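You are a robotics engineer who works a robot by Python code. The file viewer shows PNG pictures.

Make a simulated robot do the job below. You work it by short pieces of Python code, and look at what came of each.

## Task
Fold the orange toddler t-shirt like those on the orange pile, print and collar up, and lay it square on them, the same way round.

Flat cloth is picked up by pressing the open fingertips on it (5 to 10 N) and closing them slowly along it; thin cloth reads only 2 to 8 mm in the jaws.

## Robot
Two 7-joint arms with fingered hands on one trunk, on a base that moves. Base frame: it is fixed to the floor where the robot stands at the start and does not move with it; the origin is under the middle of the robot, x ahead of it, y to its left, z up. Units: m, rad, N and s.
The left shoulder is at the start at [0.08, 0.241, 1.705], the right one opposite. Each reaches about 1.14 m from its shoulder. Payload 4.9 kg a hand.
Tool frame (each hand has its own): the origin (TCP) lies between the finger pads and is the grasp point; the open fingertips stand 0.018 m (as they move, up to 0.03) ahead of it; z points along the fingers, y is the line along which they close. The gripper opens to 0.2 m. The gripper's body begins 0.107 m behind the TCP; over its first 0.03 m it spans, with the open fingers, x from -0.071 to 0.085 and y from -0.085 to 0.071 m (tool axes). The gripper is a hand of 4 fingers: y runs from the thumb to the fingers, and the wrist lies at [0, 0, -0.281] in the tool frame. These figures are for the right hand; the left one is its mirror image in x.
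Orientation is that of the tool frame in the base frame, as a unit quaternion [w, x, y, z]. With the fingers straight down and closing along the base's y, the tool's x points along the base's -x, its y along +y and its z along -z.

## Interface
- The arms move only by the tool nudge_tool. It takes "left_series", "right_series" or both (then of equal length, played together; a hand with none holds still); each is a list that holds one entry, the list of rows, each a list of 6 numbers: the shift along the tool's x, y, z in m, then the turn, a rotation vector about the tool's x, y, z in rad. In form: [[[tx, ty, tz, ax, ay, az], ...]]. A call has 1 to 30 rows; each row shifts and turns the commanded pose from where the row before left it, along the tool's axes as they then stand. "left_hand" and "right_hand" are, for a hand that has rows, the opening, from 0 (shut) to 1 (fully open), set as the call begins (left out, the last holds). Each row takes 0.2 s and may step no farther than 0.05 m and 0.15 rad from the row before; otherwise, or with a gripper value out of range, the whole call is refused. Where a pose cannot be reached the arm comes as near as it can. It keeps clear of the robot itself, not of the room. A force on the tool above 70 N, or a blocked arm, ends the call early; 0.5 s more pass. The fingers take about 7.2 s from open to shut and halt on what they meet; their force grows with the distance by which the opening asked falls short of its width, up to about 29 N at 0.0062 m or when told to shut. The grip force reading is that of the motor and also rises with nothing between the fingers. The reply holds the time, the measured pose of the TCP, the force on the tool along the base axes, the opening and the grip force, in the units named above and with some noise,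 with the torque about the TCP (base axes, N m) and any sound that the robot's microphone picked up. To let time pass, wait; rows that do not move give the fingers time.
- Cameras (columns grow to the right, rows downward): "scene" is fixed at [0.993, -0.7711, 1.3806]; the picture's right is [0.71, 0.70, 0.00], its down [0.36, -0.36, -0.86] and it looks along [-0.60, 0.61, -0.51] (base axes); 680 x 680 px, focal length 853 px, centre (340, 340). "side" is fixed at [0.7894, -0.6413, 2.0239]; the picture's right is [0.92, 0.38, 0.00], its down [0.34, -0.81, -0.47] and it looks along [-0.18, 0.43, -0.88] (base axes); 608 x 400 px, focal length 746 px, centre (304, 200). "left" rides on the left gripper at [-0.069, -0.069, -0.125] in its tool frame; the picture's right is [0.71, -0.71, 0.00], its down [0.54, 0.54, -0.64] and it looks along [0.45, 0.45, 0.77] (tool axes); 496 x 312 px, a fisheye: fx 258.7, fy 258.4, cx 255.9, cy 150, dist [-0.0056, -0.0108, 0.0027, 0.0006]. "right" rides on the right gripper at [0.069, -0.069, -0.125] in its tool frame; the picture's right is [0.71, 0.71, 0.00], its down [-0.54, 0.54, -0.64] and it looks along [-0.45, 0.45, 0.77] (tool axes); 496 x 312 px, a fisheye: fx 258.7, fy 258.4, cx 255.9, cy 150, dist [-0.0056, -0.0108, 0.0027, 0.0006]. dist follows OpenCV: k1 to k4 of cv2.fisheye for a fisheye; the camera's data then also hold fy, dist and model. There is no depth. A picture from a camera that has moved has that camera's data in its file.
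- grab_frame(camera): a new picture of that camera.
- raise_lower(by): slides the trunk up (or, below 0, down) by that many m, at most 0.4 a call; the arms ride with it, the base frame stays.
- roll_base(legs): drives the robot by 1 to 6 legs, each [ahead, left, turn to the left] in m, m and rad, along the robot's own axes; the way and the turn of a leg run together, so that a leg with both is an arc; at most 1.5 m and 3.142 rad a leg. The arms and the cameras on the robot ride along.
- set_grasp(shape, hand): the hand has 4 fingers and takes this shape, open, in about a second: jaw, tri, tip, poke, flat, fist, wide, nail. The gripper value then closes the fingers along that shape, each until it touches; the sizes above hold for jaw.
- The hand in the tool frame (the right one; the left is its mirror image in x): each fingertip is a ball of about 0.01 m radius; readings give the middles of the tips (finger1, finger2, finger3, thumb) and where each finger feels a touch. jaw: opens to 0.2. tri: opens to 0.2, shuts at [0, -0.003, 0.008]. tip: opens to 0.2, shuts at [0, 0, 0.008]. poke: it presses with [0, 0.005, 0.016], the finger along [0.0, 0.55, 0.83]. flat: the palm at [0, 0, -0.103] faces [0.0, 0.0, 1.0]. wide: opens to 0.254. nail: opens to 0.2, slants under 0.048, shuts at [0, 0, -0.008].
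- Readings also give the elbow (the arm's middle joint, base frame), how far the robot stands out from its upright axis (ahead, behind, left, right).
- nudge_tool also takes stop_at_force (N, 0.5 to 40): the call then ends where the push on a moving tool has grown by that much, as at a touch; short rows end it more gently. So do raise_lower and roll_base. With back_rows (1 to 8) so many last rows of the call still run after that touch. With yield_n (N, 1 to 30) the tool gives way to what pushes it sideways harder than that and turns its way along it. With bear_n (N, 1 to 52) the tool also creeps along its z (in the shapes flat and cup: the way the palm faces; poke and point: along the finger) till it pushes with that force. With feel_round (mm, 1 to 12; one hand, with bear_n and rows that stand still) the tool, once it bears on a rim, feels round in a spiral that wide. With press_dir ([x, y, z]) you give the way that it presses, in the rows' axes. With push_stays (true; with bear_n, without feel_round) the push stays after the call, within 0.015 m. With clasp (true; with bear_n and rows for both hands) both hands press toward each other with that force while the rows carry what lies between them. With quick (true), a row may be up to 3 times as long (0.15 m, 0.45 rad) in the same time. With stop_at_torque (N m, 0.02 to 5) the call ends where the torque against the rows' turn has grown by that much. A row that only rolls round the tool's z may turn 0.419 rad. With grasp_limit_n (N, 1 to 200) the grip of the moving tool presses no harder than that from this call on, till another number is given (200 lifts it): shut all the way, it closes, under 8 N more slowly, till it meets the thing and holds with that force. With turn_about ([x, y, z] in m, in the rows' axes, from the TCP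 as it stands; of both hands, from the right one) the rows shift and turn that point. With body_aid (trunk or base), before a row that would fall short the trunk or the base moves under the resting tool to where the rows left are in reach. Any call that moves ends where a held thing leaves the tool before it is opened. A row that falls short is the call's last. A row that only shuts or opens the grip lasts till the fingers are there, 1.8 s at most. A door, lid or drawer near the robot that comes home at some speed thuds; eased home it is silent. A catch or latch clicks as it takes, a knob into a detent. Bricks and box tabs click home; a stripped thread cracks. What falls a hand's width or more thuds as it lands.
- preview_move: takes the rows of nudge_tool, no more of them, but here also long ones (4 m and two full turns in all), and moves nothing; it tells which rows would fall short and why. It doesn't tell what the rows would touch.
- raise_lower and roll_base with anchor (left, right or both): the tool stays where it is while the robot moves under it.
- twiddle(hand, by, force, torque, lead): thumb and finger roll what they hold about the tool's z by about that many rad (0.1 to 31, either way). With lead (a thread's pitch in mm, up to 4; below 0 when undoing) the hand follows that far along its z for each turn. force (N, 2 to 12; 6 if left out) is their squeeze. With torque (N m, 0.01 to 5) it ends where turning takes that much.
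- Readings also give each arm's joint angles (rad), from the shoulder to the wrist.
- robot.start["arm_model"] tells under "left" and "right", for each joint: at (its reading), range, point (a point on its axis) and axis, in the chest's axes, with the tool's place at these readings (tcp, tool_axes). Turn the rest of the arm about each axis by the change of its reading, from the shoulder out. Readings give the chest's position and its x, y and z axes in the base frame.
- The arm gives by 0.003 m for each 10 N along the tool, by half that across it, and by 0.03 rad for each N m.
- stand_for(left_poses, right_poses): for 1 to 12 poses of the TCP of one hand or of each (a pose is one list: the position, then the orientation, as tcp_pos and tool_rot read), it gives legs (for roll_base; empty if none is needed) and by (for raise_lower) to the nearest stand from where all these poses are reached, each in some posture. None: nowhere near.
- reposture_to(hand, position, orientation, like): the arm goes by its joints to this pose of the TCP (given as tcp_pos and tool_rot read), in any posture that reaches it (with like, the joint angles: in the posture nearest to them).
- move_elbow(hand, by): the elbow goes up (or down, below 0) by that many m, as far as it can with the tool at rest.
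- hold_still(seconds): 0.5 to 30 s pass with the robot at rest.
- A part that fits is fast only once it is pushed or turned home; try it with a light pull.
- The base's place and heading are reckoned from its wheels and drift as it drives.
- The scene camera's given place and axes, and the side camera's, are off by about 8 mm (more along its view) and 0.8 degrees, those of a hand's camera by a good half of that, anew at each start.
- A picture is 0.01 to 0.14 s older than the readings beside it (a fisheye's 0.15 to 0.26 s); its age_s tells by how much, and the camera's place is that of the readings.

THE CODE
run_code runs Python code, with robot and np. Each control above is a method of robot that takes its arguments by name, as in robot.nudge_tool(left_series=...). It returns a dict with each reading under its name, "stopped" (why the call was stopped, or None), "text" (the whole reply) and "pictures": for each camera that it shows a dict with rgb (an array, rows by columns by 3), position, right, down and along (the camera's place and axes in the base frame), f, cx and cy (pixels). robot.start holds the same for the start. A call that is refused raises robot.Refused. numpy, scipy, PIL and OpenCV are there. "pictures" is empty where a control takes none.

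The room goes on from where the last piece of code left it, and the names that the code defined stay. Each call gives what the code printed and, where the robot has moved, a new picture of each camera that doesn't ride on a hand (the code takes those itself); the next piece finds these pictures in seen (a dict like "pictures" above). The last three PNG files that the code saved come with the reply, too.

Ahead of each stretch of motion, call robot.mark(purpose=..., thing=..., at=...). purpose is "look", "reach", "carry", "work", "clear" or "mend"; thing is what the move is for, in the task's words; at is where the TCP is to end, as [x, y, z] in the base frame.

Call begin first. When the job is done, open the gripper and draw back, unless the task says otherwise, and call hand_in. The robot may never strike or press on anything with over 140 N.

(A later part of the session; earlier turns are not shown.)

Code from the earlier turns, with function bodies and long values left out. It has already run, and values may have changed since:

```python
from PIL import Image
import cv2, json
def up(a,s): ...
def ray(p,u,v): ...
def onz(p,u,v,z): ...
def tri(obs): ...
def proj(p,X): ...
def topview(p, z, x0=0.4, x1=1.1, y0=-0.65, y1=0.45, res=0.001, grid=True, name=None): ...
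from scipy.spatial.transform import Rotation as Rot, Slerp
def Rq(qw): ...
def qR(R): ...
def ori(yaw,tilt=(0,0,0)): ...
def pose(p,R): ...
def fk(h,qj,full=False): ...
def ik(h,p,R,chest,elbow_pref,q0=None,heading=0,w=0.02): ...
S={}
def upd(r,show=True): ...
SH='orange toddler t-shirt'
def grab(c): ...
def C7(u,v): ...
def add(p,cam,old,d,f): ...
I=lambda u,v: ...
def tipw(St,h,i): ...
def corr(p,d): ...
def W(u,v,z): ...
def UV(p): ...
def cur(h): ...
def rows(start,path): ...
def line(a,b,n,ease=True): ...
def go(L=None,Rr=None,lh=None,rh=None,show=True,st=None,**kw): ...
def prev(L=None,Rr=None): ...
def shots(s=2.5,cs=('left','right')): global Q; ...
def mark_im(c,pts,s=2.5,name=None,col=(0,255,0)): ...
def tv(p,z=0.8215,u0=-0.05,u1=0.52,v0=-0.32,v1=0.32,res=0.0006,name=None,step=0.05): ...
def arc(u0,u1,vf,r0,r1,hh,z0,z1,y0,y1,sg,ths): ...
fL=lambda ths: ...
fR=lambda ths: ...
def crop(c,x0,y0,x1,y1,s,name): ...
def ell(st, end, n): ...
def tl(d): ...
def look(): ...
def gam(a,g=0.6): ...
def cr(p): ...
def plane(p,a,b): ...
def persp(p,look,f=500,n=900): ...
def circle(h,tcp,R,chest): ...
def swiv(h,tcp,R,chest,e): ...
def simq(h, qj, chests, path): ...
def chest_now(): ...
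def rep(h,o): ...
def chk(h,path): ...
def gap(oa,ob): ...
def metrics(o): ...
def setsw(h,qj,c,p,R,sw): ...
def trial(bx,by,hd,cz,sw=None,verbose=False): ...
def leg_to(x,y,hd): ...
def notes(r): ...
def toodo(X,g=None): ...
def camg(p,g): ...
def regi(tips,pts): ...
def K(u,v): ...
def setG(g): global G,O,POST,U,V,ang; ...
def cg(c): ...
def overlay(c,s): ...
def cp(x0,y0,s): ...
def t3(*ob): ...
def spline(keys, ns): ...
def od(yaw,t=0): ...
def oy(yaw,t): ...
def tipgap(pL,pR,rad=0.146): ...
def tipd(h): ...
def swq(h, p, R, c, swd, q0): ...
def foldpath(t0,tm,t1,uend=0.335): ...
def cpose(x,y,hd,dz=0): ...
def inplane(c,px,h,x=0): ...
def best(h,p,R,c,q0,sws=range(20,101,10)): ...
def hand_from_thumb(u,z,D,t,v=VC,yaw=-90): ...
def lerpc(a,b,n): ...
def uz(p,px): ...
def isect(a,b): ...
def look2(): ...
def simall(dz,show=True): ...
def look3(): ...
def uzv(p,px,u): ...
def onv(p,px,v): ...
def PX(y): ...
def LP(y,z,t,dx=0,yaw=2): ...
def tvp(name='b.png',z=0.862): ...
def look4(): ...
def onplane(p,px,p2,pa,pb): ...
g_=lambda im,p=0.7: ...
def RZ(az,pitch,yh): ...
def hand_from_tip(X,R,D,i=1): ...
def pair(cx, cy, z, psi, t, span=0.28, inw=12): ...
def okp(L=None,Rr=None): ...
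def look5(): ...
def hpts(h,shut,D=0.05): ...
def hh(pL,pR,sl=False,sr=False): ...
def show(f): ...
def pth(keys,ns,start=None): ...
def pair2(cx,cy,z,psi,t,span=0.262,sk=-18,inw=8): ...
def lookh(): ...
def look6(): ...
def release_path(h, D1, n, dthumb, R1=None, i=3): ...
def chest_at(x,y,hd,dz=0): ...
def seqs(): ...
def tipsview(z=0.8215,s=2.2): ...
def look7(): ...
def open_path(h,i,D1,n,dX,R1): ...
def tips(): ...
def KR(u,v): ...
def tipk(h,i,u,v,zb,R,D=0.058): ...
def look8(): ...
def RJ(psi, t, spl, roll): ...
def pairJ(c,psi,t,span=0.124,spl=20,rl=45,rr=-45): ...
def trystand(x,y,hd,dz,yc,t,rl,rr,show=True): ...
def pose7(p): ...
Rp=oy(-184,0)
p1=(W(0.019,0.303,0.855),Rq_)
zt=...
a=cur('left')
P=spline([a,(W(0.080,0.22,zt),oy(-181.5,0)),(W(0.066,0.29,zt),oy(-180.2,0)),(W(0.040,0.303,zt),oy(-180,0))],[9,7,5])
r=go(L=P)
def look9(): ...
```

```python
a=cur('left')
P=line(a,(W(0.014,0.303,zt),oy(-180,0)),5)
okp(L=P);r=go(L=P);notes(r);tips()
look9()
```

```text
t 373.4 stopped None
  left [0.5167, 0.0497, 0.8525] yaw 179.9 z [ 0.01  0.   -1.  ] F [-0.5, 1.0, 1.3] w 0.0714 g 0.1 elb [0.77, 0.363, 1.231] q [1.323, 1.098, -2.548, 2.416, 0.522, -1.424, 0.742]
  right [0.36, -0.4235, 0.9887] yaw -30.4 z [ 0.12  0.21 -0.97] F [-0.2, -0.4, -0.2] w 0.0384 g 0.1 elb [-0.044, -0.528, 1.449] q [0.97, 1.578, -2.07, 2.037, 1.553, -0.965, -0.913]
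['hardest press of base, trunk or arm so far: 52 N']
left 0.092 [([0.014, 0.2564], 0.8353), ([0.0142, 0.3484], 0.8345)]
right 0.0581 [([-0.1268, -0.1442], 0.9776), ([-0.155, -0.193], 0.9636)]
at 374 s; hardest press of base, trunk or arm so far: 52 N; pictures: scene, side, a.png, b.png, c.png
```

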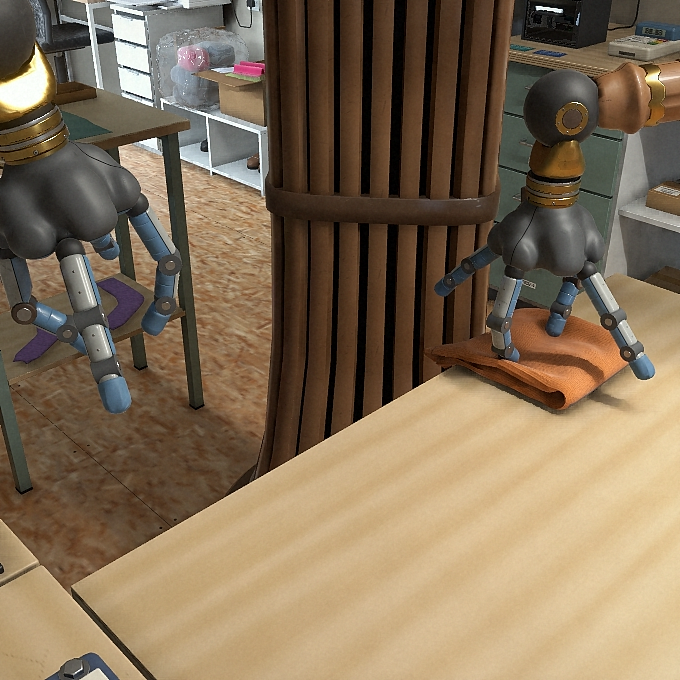

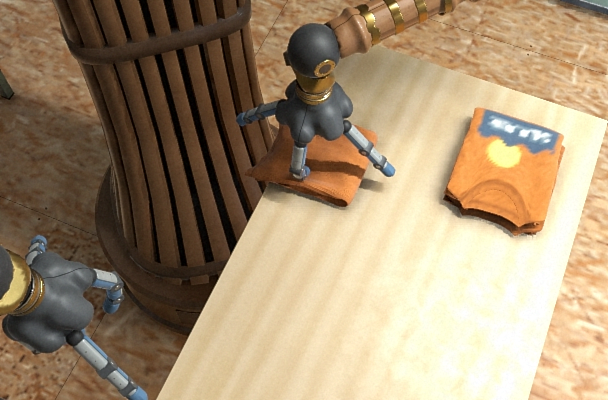

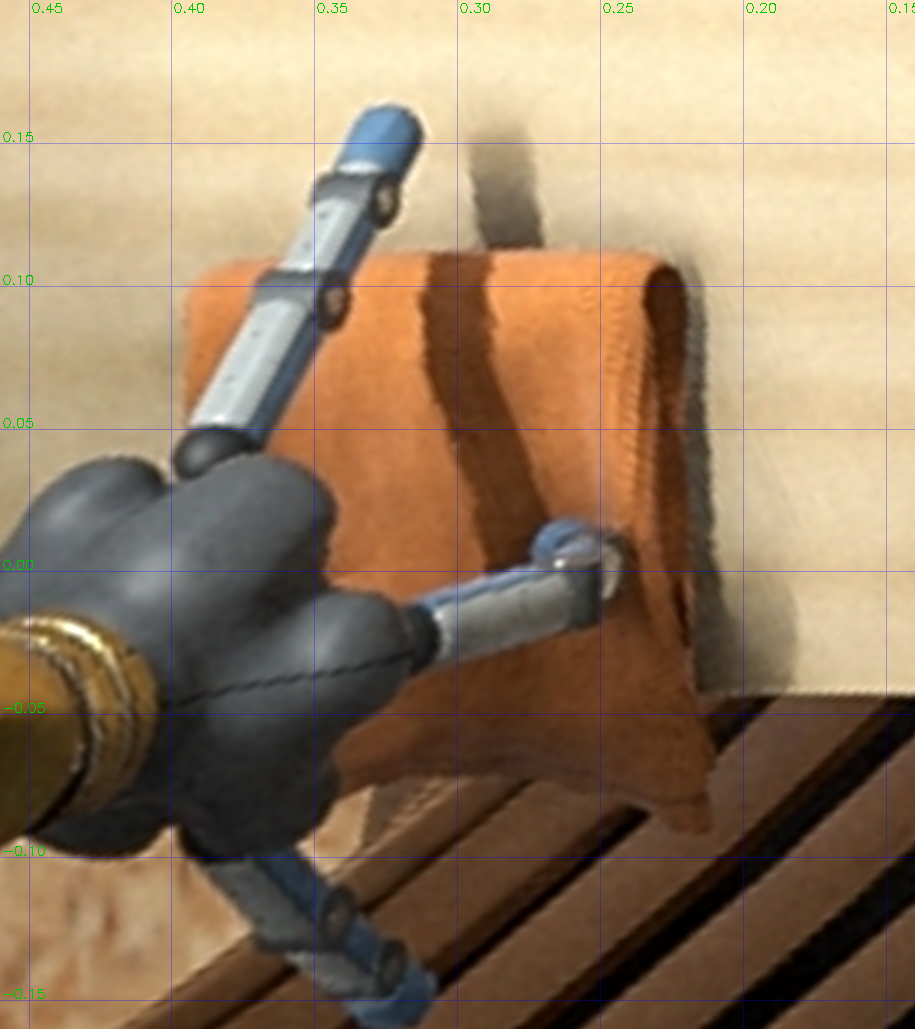

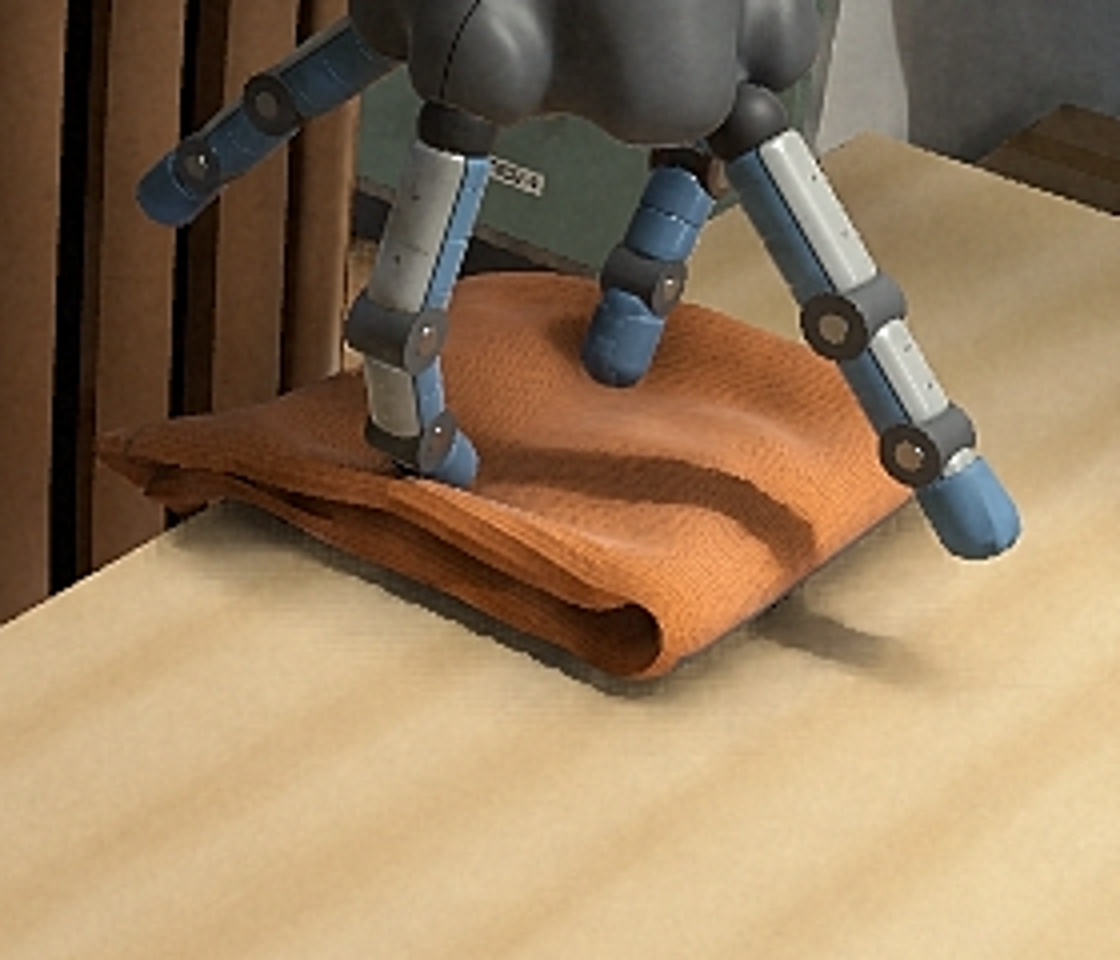

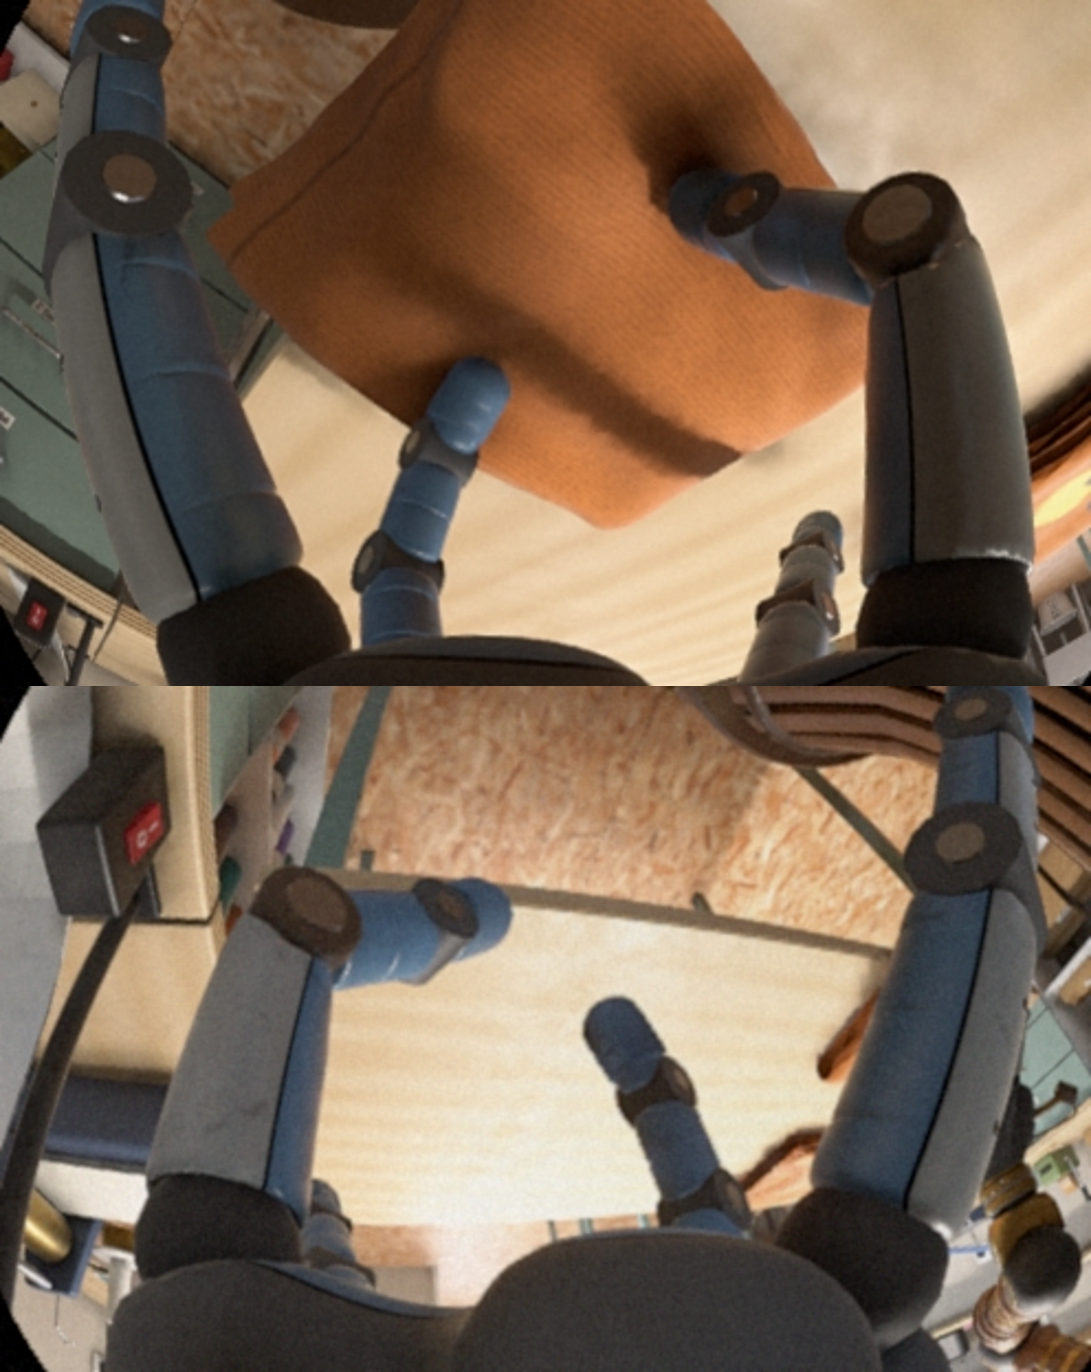

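```python
def jpts(h,r):
    P=[(0,0,-0.135,0.075),(0,0,-0.17,0.06),(0,0,-0.21,0.042),(0,0,-0.245,0.04),(0,0,-0.281,0.05),((0.069 if h=='right' else -0.069),-0.069,-0.125,0.02)]
    ch=[(0.055,-0.105),(0.058+0.5*r,-0.05),(r,0.008)]
    for dx,dy in((1,0),(0,1),(-1,0),(0,-1)):
        for k,(a,b) in enumerate(zip(ch[:-1],ch[1:])):
            for t_ in np.linspace(0,1,5):
                rr=a[0]*(1-t_)+b[0]*t_;P.append((dx*rr,dy*rr,a[1]*(1-t_)+b[1]*t_,0.013 if k==0 else 0.013-0.003*t_))
    return np.array(P)
def hj(pL,pR,r):
    rs=np.broadcast_to(r,(len(pL),));out=[]
    for a,b,r_ in zip(pL,pR,rs):
        A=jpts('left',r_);B=jpts('right',r_)
        X=a[0]+a[1].apply(A[:,:3]);Y=b[0]+b[1].apply(B[:,:3])
        out.append(round(float((np.linalg.norm(X[:,None]-Y[None],axis=2)-A[:,3,None]-B[None,:,3]).min()),3))
    return out
XF=W(-0.0455,0.3,0)[0]
def tabgap(h,p,r):
    A=jpts(h,r);X=p[0]+p[1].apply(A[:,:3]);dx=np.maximum(XF-X[:,0],0);dz=np.maximum(np.maximum(X[:,2]-0.8184,0.797-X[:,2]),0)
    return round(float((np.hypot(dx,dz)-A[:,3]).min()),4)
# base path
liftL=line(cur('left'),(W(0.014,0.303,0.95),oy(-180,0)),6)
oL=chk('left',liftL)
def ride(h,q,c):
    t,T,pts,ax=fk(h,np.array(q),True);Rh=Rot.from_euler('z',c[1],degrees=True);return Rh.apply(pts[3])+c[0],Rh.apply(t)+c[0]
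for mid in[(-0.035,0.089,-25),(-0.06,0.14,-28)]:
  for cs in [lerpc(chest_now(),chest_at(*mid,dz=-0.06),4)+lerpc(chest_at(*mid,dz=-0.06),chest_at(-0.25,0.06,0,dz=-0.06),4)[1:]]:
    print(mid)
    for c in cs: print('  ',round(c[1]),[x.round(2).tolist() for x in ride('right',S['right_joint angles'],c)],[x.round(2).tolist() for x in ride('left',oL[-1][0],c)])
for dz in(-0.06,-0.1):
  c=chest_at(-0.25,0.06,0,dz);print('dz',dz)
  for t in (60,70):
    g=pairJ([0.44,0.053,0.815],90,t,span=0.116);hov=pairJ([0.35,0.053,0.84],90,t-5,span=0.2);upp=pairJ([0.52,0.053,1.08],90,15,span=0.116)
    for k,(h,q) in enumerate((('left',oL[-1][0]),('right',S['right_joint angles']))):
        tt,T,pts,ax=fk(h,np.array(q),True);st=(tt+c[0],Rot.from_matrix(T))
        o=simq(h,q,c,line(st,hov[k],20));o2=simq(h,o[-1][0],c,line(hov[k],g[k],8));o3=simq(h,o2[-1][0],c,line(g[k],upp[k],10))
        rep(h,o+o2);rep(h,o3)
    print(t,'hh',hj([g[0]],[g[1]],0.055),'table',tabgap('left',g[0],0.055),tabgap('left',g[0],0.025))
```

```text
left end q [ 1.31  1.15 -2.38  2.61  0.68 -1.58  0.78] elbow [0.789 0.362 1.257] post 0.681 min y 0.361 min z 1.229 |j6| 1.58 j4 2.41..2.61 j1 1.31..1.32 j3 2.54 j7 0.78 err 0.000
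(-0.035, 0.089, -25)
   -50 [[-0.04, -0.53, 1.45], [0.36, -0.42, 0.99]] [[0.79, 0.36, 1.26], [0.52, 0.05, 0.95]]
   -42 [[-0.01, -0.56, 1.45], [0.37, -0.4, 0.99]] [[0.68, 0.44, 1.26], [0.45, 0.09, 0.95]]
   -33 [[0.02, -0.59, 1.45], [0.37, -0.37, 0.99]] [[0.55, 0.5, 1.26], [0.38, 0.13, 0.95]]
   -25 [[0.05, -0.6, 1.45], [0.36, -0.33, 0.99]] [[0.42, 0.56, 1.26], [0.31, 0.16, 0.95]]
   -17 [[0.07, -0.59, 1.45], [0.35, -0.28, 0.99]] [[0.27, 0.61, 1.26], [0.22, 0.2, 0.95]]
   -8 [[0.1, -0.56, 1.45], [0.32, -0.22, 0.99]] [[0.12, 0.65, 1.26], [0.13, 0.24, 0.95]]
   0 [[0.11, -0.53, 1.45], [0.29, -0.15, 0.99]] [[-0.04, 0.68, 1.26], [0.03, 0.27, 0.95]]
(-0.06, 0.14, -28)
   -50 [[-0.04, -0.53, 1.45], [0.36, -0.42, 0.99]] [[0.79, 0.36, 1.26], [0.52, 0.05, 0.95]]
   -43 [[-0.03, -0.54, 1.45], [0.35, -0.39, 0.99]] [[0.67, 0.44, 1.26], [0.44, 0.1, 0.95]]
   -35 [[-0.03, -0.55, 1.45], [0.34, -0.35, 0.99]] [[0.55, 0.52, 1.26], [0.37, 0.15, 0.95]]
   -28 [[-0.01, -0.55, 1.45], [0.32, -0.3, 0.99]] [[0.42, 0.59, 1.26], [0.28, 0.2, 0.95]]
   -19 [[0.03, -0.56, 1.45], [0.32, -0.26, 0.99]] [[0.27, 0.63, 1.26], [0.21, 0.22, 0.95]]
   -9 [[0.08, -0.55, 1.45], [0.31, -0.21, 0.99]] [[0.12, 0.66, 1.26], [0.12, 0.25, 0.95]]
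   0 [[0.11, -0.53, 1.45], [0.29, -0.15, 0.99]] [[-0.04, 0.68, 1.26], [0.03, 0.27, 0.95]]
dz -0.06
left end q [ 1.11  0.68 -2.17  1.65 -0.55 -0.59  0.77] elbow [-0.021  0.523  1.103] post 0.867 min y 0.523 min z 1.103 |j6| 1.57 j4 1.65..2.60 j1 1.11..1.31 j3 2.45 j7 0.77 err 0.000
left end q [ 0.63  1.54 -1.81  1.67  1.46 -0.9   0.23] elbow [0.214 0.536 1.441] post 0.837 min y 0.536 min z 1.122 |j6| 0.90 j4 1.67..1.86 j1 0.63..1.05 j3 2.15 j7 0.73 err 0.000
right end q [ 1.63  0.35 -2.2   1.66 -0.11 -0.41 -0.13] elbow [-0.142 -0.313  1.039] post 0.326 min y -0.554 min z 1.039 |j6| 0.94 j4 1.66..2.11 j1 0.98..1.82 j3 2.46 j7 0.88 err 0.000
right end q [ 0.6   0.89 -1.12  1.68  0.95 -1.56 -0.05] elbow [ 0.148 -0.35   1.199] post 0.394 min y -0.355 min z 1.043 |j6| 1.56 j4 1.68..1.87 j1 0.60..1.54 j3 2.13 j7 0.25 err 0.000
60 hh [0.016] table 0.0136 -0.0006
left end q [ 1.18  0.6  -2.22  1.57 -1.01 -0.55  1.04] elbow [-0.049  0.505  1.082] post 0.873 min y 0.505 min z 1.082 |j6| 1.57 j4 1.57..2.60 j1 1.18..1.35 j3 2.53 j7 1.04 err 0.000
left end q [ 0.62  1.57 -1.85  1.67  1.5  -0.86  0.24] elbow [0.216 0.533 1.456] post 0.837 min y 0.520 min z 1.098 |j6| 0.86 j4 1.64..1.88 j1 0.62..1.13 j3 2.20 j7 0.91 err 0.000
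right end q [ 2.01  0.25 -2.46  1.58 -0.26 -0.15 -0.22] elbow [-0.179 -0.264  1.025] post 0.326 min y -0.560 min z 1.025 |j6| 0.94 j4 1.58..2.13 j1 0.98..2.15 j3 2.66 j7 0.88 err 0.000
right end q [ 0.54  0.81 -1.    1.68  0.87 -1.64 -0.1 ] elbow [ 0.14  -0.324  1.176] post 0.416 min y -0.327 min z 1.030 |j6| 1.64 j4 1.65..1.89 j1 0.54..1.84 j3 2.33 j7 0.46 err 0.000
70 hh [0.016] table 0.0186 0.0024
dz -0.1
left end q [ 1.09  0.75 -2.17  1.76 -0.46 -0.67  0.74] elbow [-0.006  0.542  1.082] post 0.867 min y 0.542 min z 1.082 |j6| 1.57 j4 1.76..2.60 j1 1.09..1.31 j3 2.42 j7 0.77 err 0.000
left end q [ 0.65  1.55 -1.73  1.69  1.48 -0.98  0.23] elbow [0.211 0.542 1.408] post 0.837 min y 0.542 min z 1.101 |j6| 0.98 j4 1.69..1.93 j1 0.65..1.04 j3 2.14 j7 0.70 err 0.000
right end q [ 1.58  0.41 -2.18  1.77 -0.11 -0.5  -0.08] elbow [-0.135 -0.335  1.007] post 0.326 min y -0.557 min z 1.007 |j6| 0.94 j4 1.77..2.15 j1 0.98..1.77 j3 2.42 j7 0.88 err 0.000
right end q [ 0.59  0.95 -1.1   1.7   1.   -1.6  -0.01] elbow [ 0.162 -0.356  1.181] post 0.382 min y -0.365 min z 1.011 |j6| 1.60 j4 1.70..1.94 j1 0.59..1.49 j3 2.10 j7 0.19 err 0.000
60 hh [0.016] table 0.0136 -0.0006
left end q [ 1.15  0.68 -2.23  1.69 -0.87 -0.62  0.96] elbow [-0.033  0.528  1.061] post 0.873 min y 0.528 min z 1.061 |j6| 1.57 j4 1.69..2.60 j1 1.15..1.32 j3 2.50 j7 0.96 err 0.000
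left end q [ 0.64  1.6  -1.78  1.69  1.52 -0.93  0.24] elbow [0.213 0.539 1.429] post 0.837 min y 0.539 min z 1.079 |j6| 0.93 j4 1.69..1.95 j1 0.64..1.10 j3 2.20 j7 0.86 err 0.000
right end q [ 1.93  0.3  -2.42  1.69 -0.25 -0.25 -0.18] elbow [-0.179 -0.285  0.99 ] post 0.326 min y -0.562 min z 0.990 |j6| 0.94 j4 1.69..2.16 j1 0.98..2.07 j3 2.61 j7 0.88 err 0.000
right end q [ 0.51  0.84 -0.93  1.7   0.89 -1.71 -0.08] elbow [ 0.153 -0.32   1.148] post 0.412 min y -0.323 min z 0.993 |j6| 1.71 j4 1.70..1.96 j1 0.51..1.80 j3 2.30 j7 0.48 err 0.000
70 hh [0.016] table 0.0186 0.0024
at 374 s; hardest press of base, trunk or arm so far: 52 N; pictures: none, as the robot has not moved
```

```python
a=cur('left')
P=spline([a,(a[0]+[0.001,-0.002,0.028],a[1]),(np.array([0.60,-0.07,0.97]),oy(-172,0))],[4,6])
chk('left',P);okp(L=P)
robot.mark(purpose='clear',thing=SH,at=[0.60,-0.07,0.97])
r=go(L=P);notes(r)
look9()
```

```text
left end q [ 1.16  1.09 -1.99  2.36  0.95 -1.64  0.73] elbow [0.802 0.293 1.246] post 0.582 min y 0.293 min z 1.229 |j6| 1.64 j4 2.36..2.48 j1 1.16..1.31 j3 2.54 j7 0.76 err 0.000
t 376.3 stopped None
  left [0.6, -0.0696, 0.9701] yaw -172.4 z [-0.01  0.   -1.  ] F [-1.5, 0.1, -1.1] w 0.0723 g 0.0 elb [0.804, 0.295, 1.254] q [1.166, 1.117, -2.0, 2.37, 0.963, -1.62, 0.73]
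  right [0.3598, -0.4233, 0.9889] yaw -30.4 z [ 0.12  0.21 -0.97] F [0.2, -0.9, -0.1] w 0.0384 g 0.1 elb [-0.044, -0.528, 1.45] q [0.972, 1.58, -2.07, 2.04, 1.552, -0.965, -0.911]
['hardest press of base, trunk or arm so far: 52 N']
at 376 s; hardest press of base, trunk or arm so far: 52 N; pictures: scene, side, a.png, b.png, c.png
```

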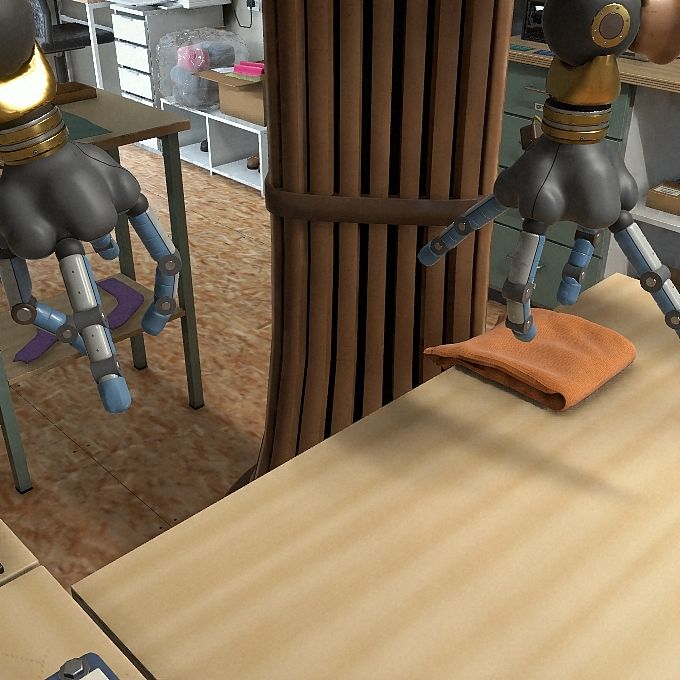

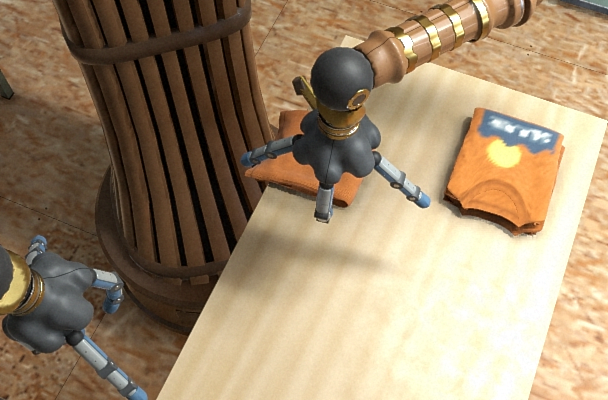

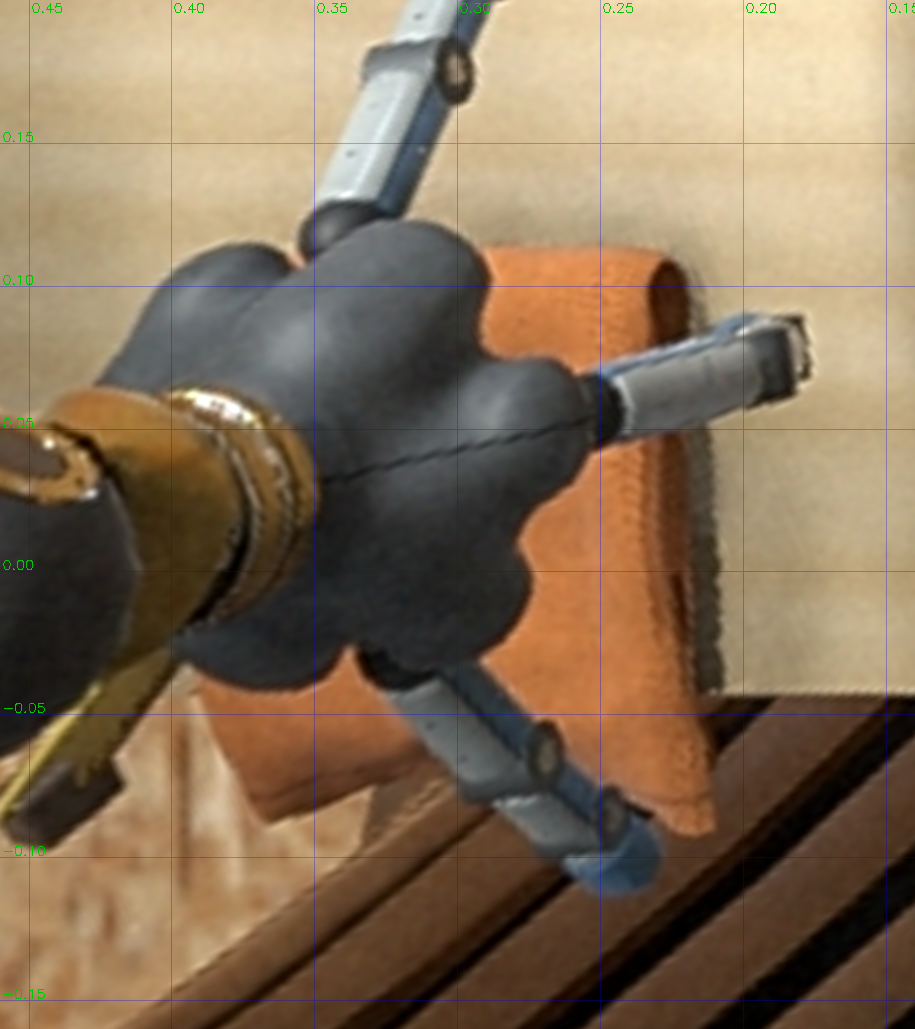

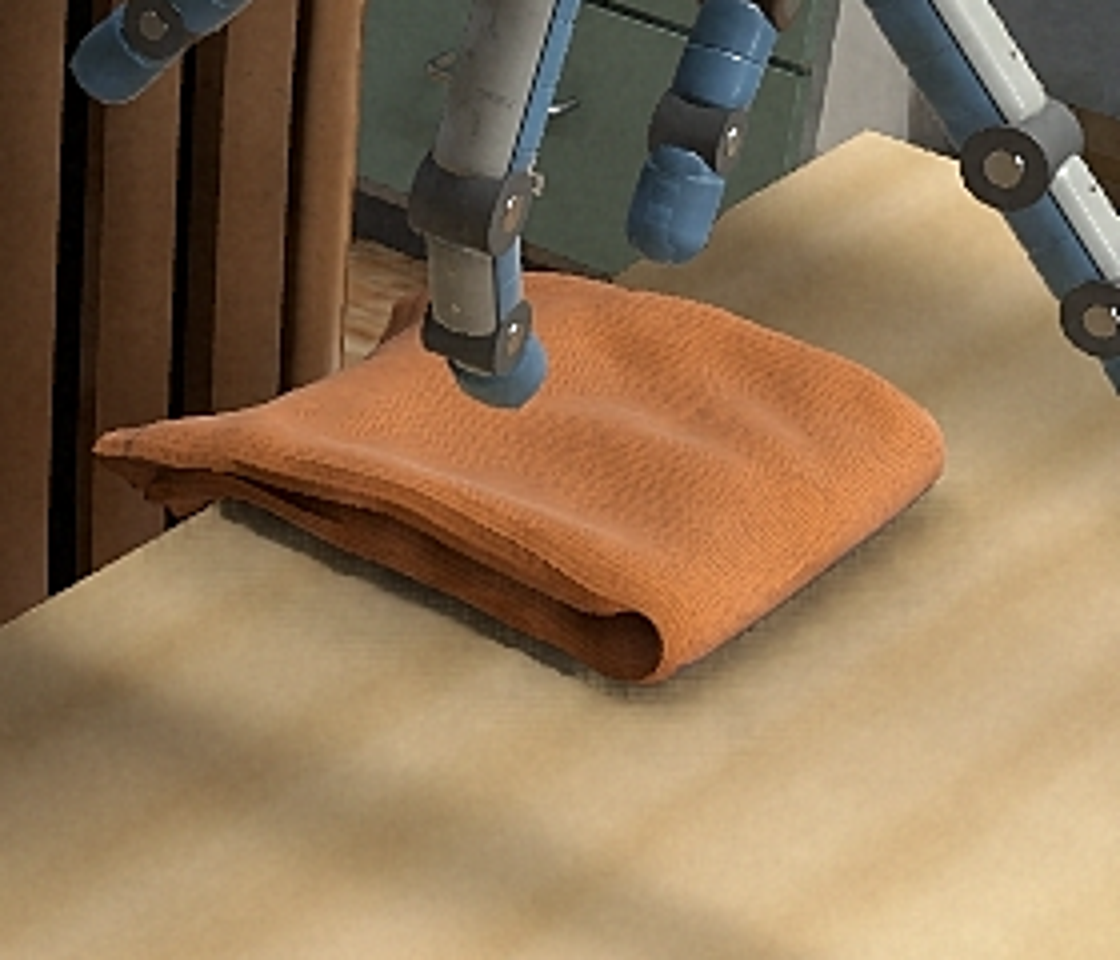

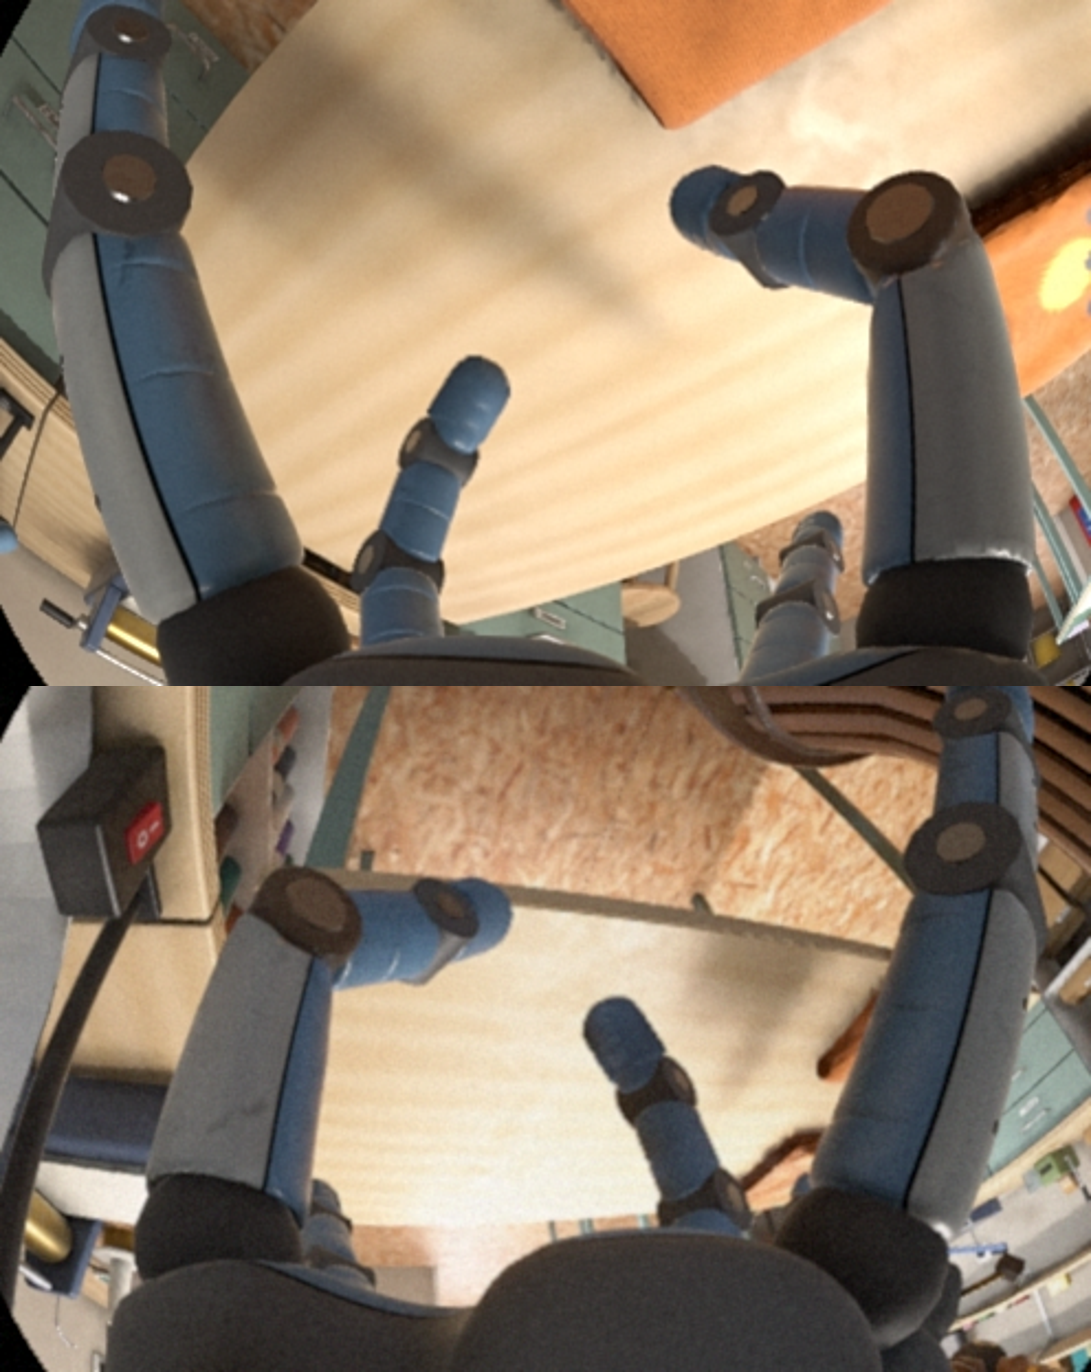

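```python
robot.mark(purpose='reach',thing=SH,at=[0.44,0.053,0.815])
lg=leg_to(-0.25,0.06,0);print(lg)
r=upd(robot.roll_base(legs=[lg]));notes(r);print(S['robot x, y, heading'],chest_now())
shots(cs=())
Image.fromarray(overlay('scene',1.8)).save('a.png');Image.fromarray(overlay('side',2)).save('b.png')
Image.fromarray(np.vstack([np.array(up(g_(Q[c]['rgb'],0.9),2.2)) for c in('left','right')])).save('c.png')
```

```text
[-0.3706573159109256, -0.2521380305224987, 0.88]
t 379.5 stopped None
  left [0.1849, 0.2547, 0.9701] yaw -122.4 z [-0.   -0.01 -1.  ] F [-2.7, 0.2, -0.6] w 0.0723 g 0.0 elb [0.037, 0.646, 1.254] q [1.166, 1.117, -2.002, 2.372, 0.96, -1.618, 0.73]
  right [0.3015, -0.1571, 0.9891] yaw 19.7 z [-0.09  0.23 -0.97] F [1.6, 1.1, 0.9] w 0.0384 g 0.1 elb [0.122, -0.534, 1.45] q [0.972, 1.58, -2.07, 2.039, 1.552, -0.963, -0.911]
['hardest press of base, trunk or arm so far: 52 N']
[-0.236, 0.0585, -0.007] (array([-0.2319,  0.0582,  1.4657]), -0.36668798242515677)
at 380 s; hardest press of base, trunk or arm so far: 52 N; pictures: scene, side, a.png, b.png, c.png
```

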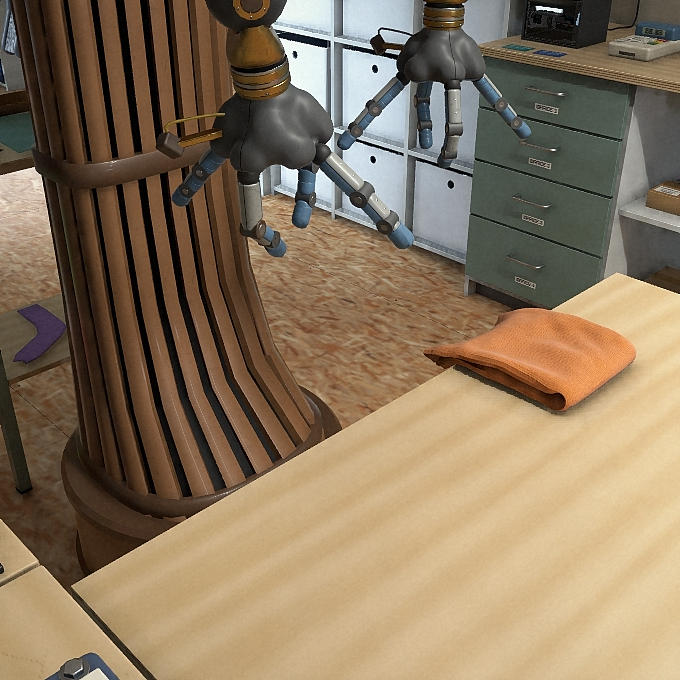

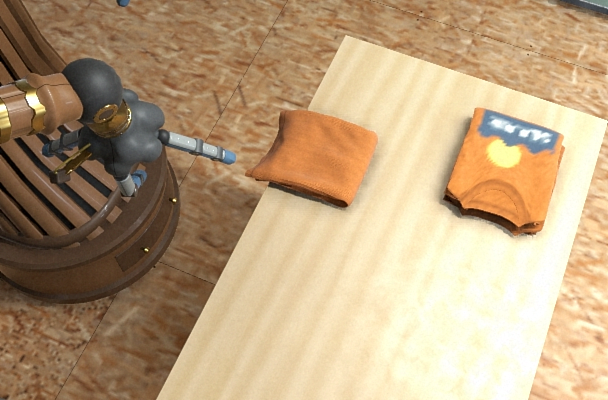

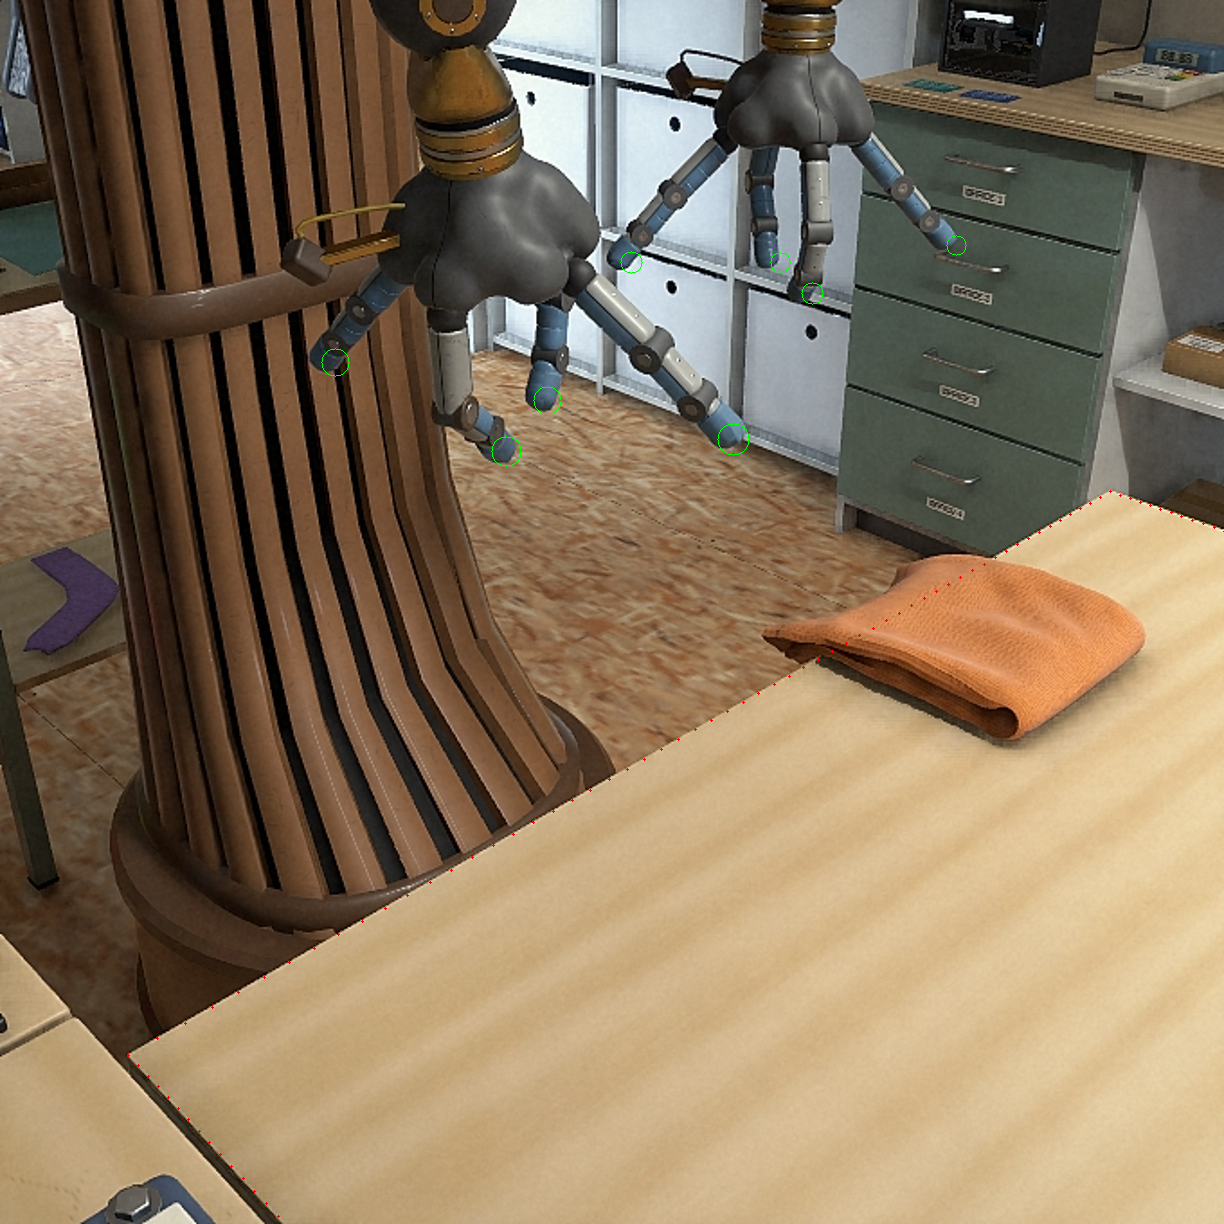

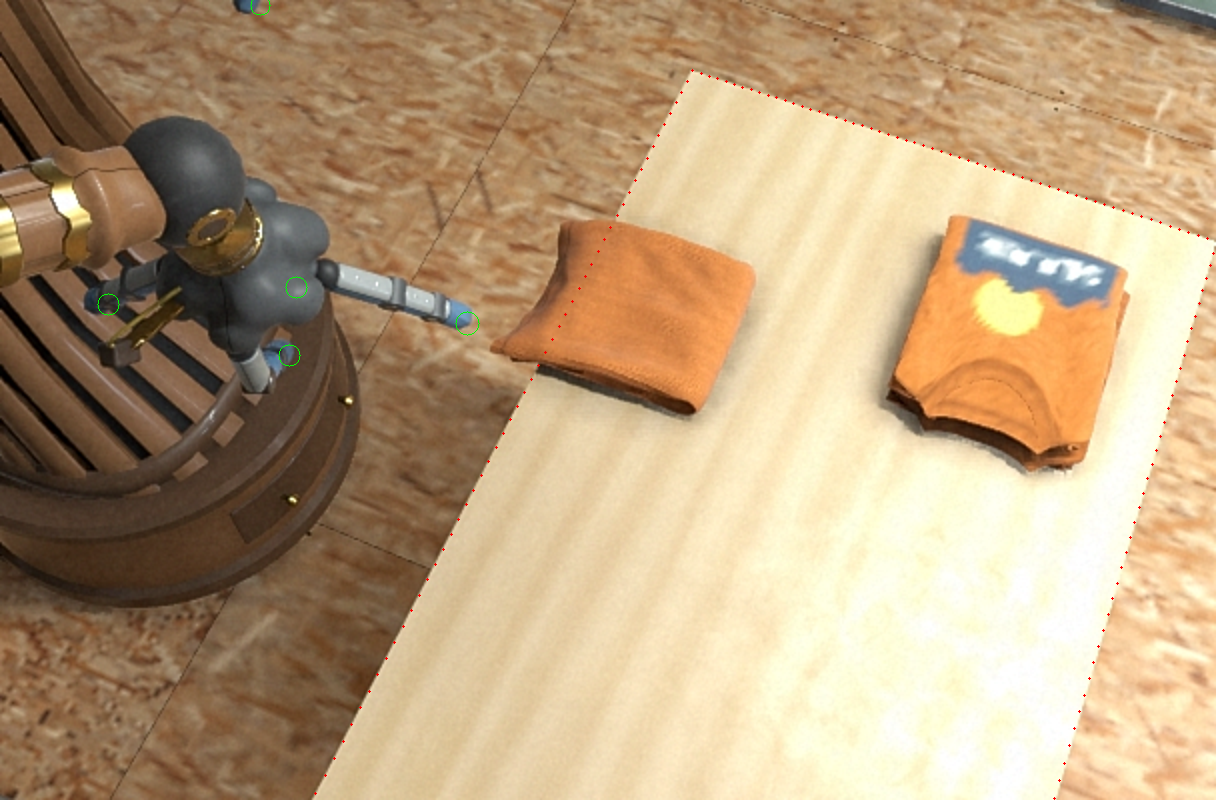

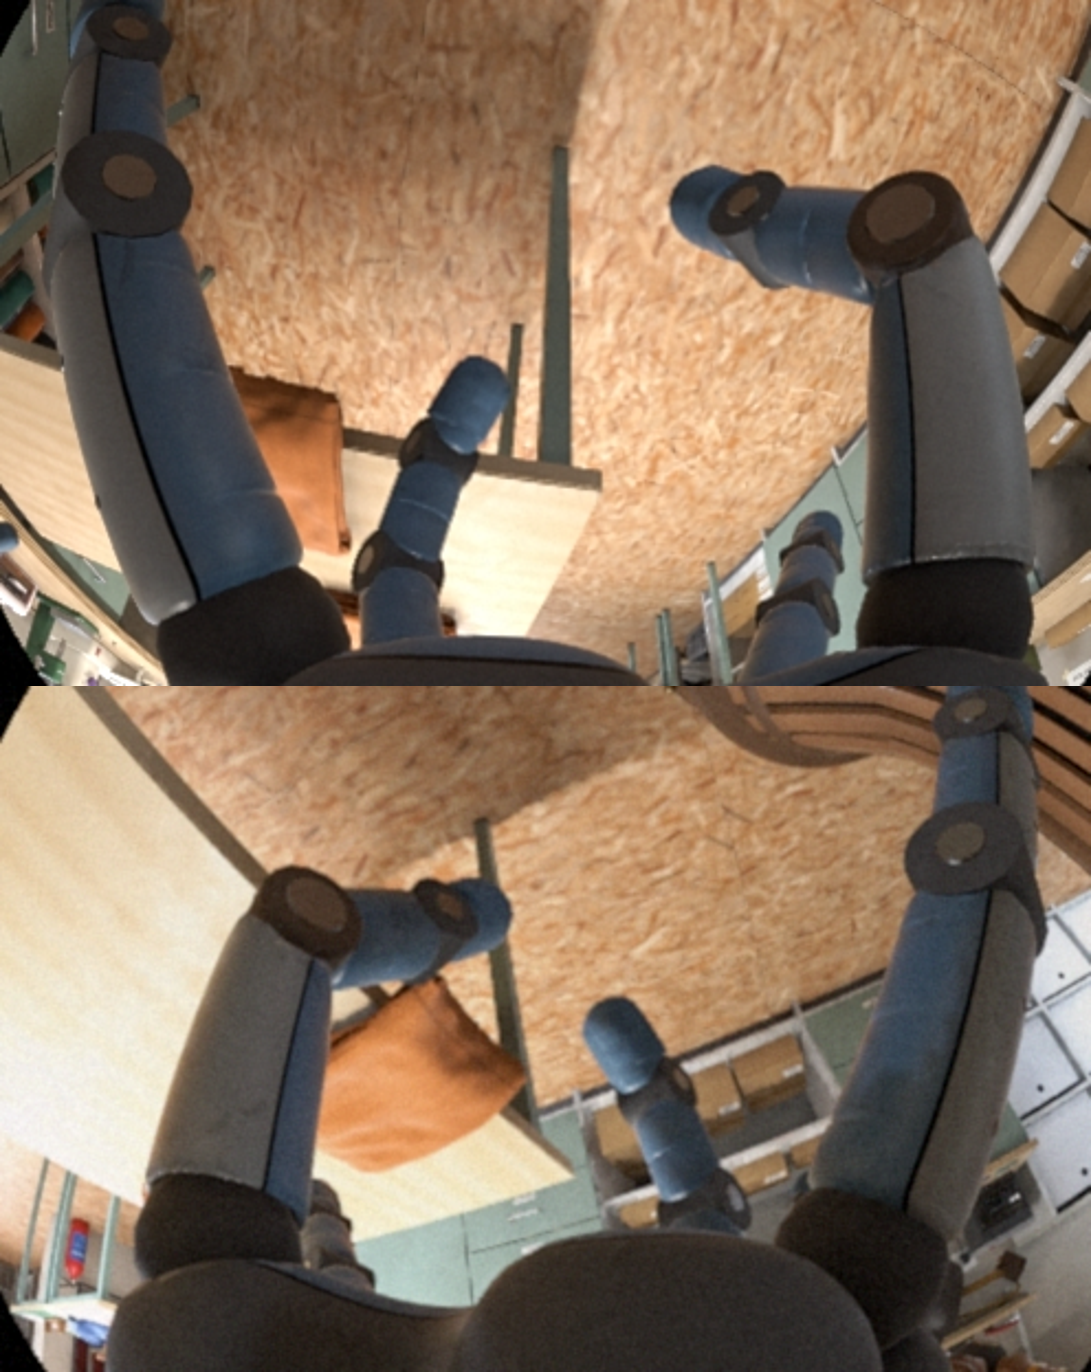

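```python
def tipcrops(name='a.png',half=16,s=8,cs=('scene','side')):
    tiles=[];meta=[]
    for c in cs:
        for h in('left','right'):
            row=[]
            for i in range(4):
                X=tipw(S,h,i);uv=proj(Q[c],X)[0];im=np.pad(Q[c]['rgb'],((60,60),(60,60),(0,0)))
                x0=int(round(uv[0]))-half;y0=int(round(uv[1]))-half
                if not(-40<x0<Q[c]['rgb'].shape[1] and -40<y0<Q[c]['rgb'].shape[0]): t=np.zeros((2*half*s,2*half*s,3),np.uint8)
                else:
                    t=np.array(up(im[y0+60:y0+60+2*half,x0+60:x0+60+2*half],s));rad=0.01*Q[c]['f']*s/np.linalg.norm(X-Q[c]['position'])
                    q=(uv-[x0,y0]+.5)*s-.5;cv2.circle(t,(int(q[0]),int(q[1])),int(rad),(0,255,0),1);cv2.circle(t,(int(q[0]),int(q[1])),2,(255,0,0),-1)
                cv2.putText(t,'%s %s %d'%(c,h,i),(3,14),0,0.5,(255,255,0),1);row.append(t);meta.append((c,h,i,x0,y0))
            tiles.append(np.hstack(row))
    Image.fromarray(np.vstack(tiles)).save(name);return meta
meta=tipcrops()
Image.fromarray(np.vstack([overlay('left',2.2),overlay('right',2.2)])).save('b.png')
crop('scene',410,295,530,395,9,'c.png')
```

```text
at 380 s; hardest press of base, trunk or arm so far: 52 N; pictures: a.png, b.png, c.png
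```

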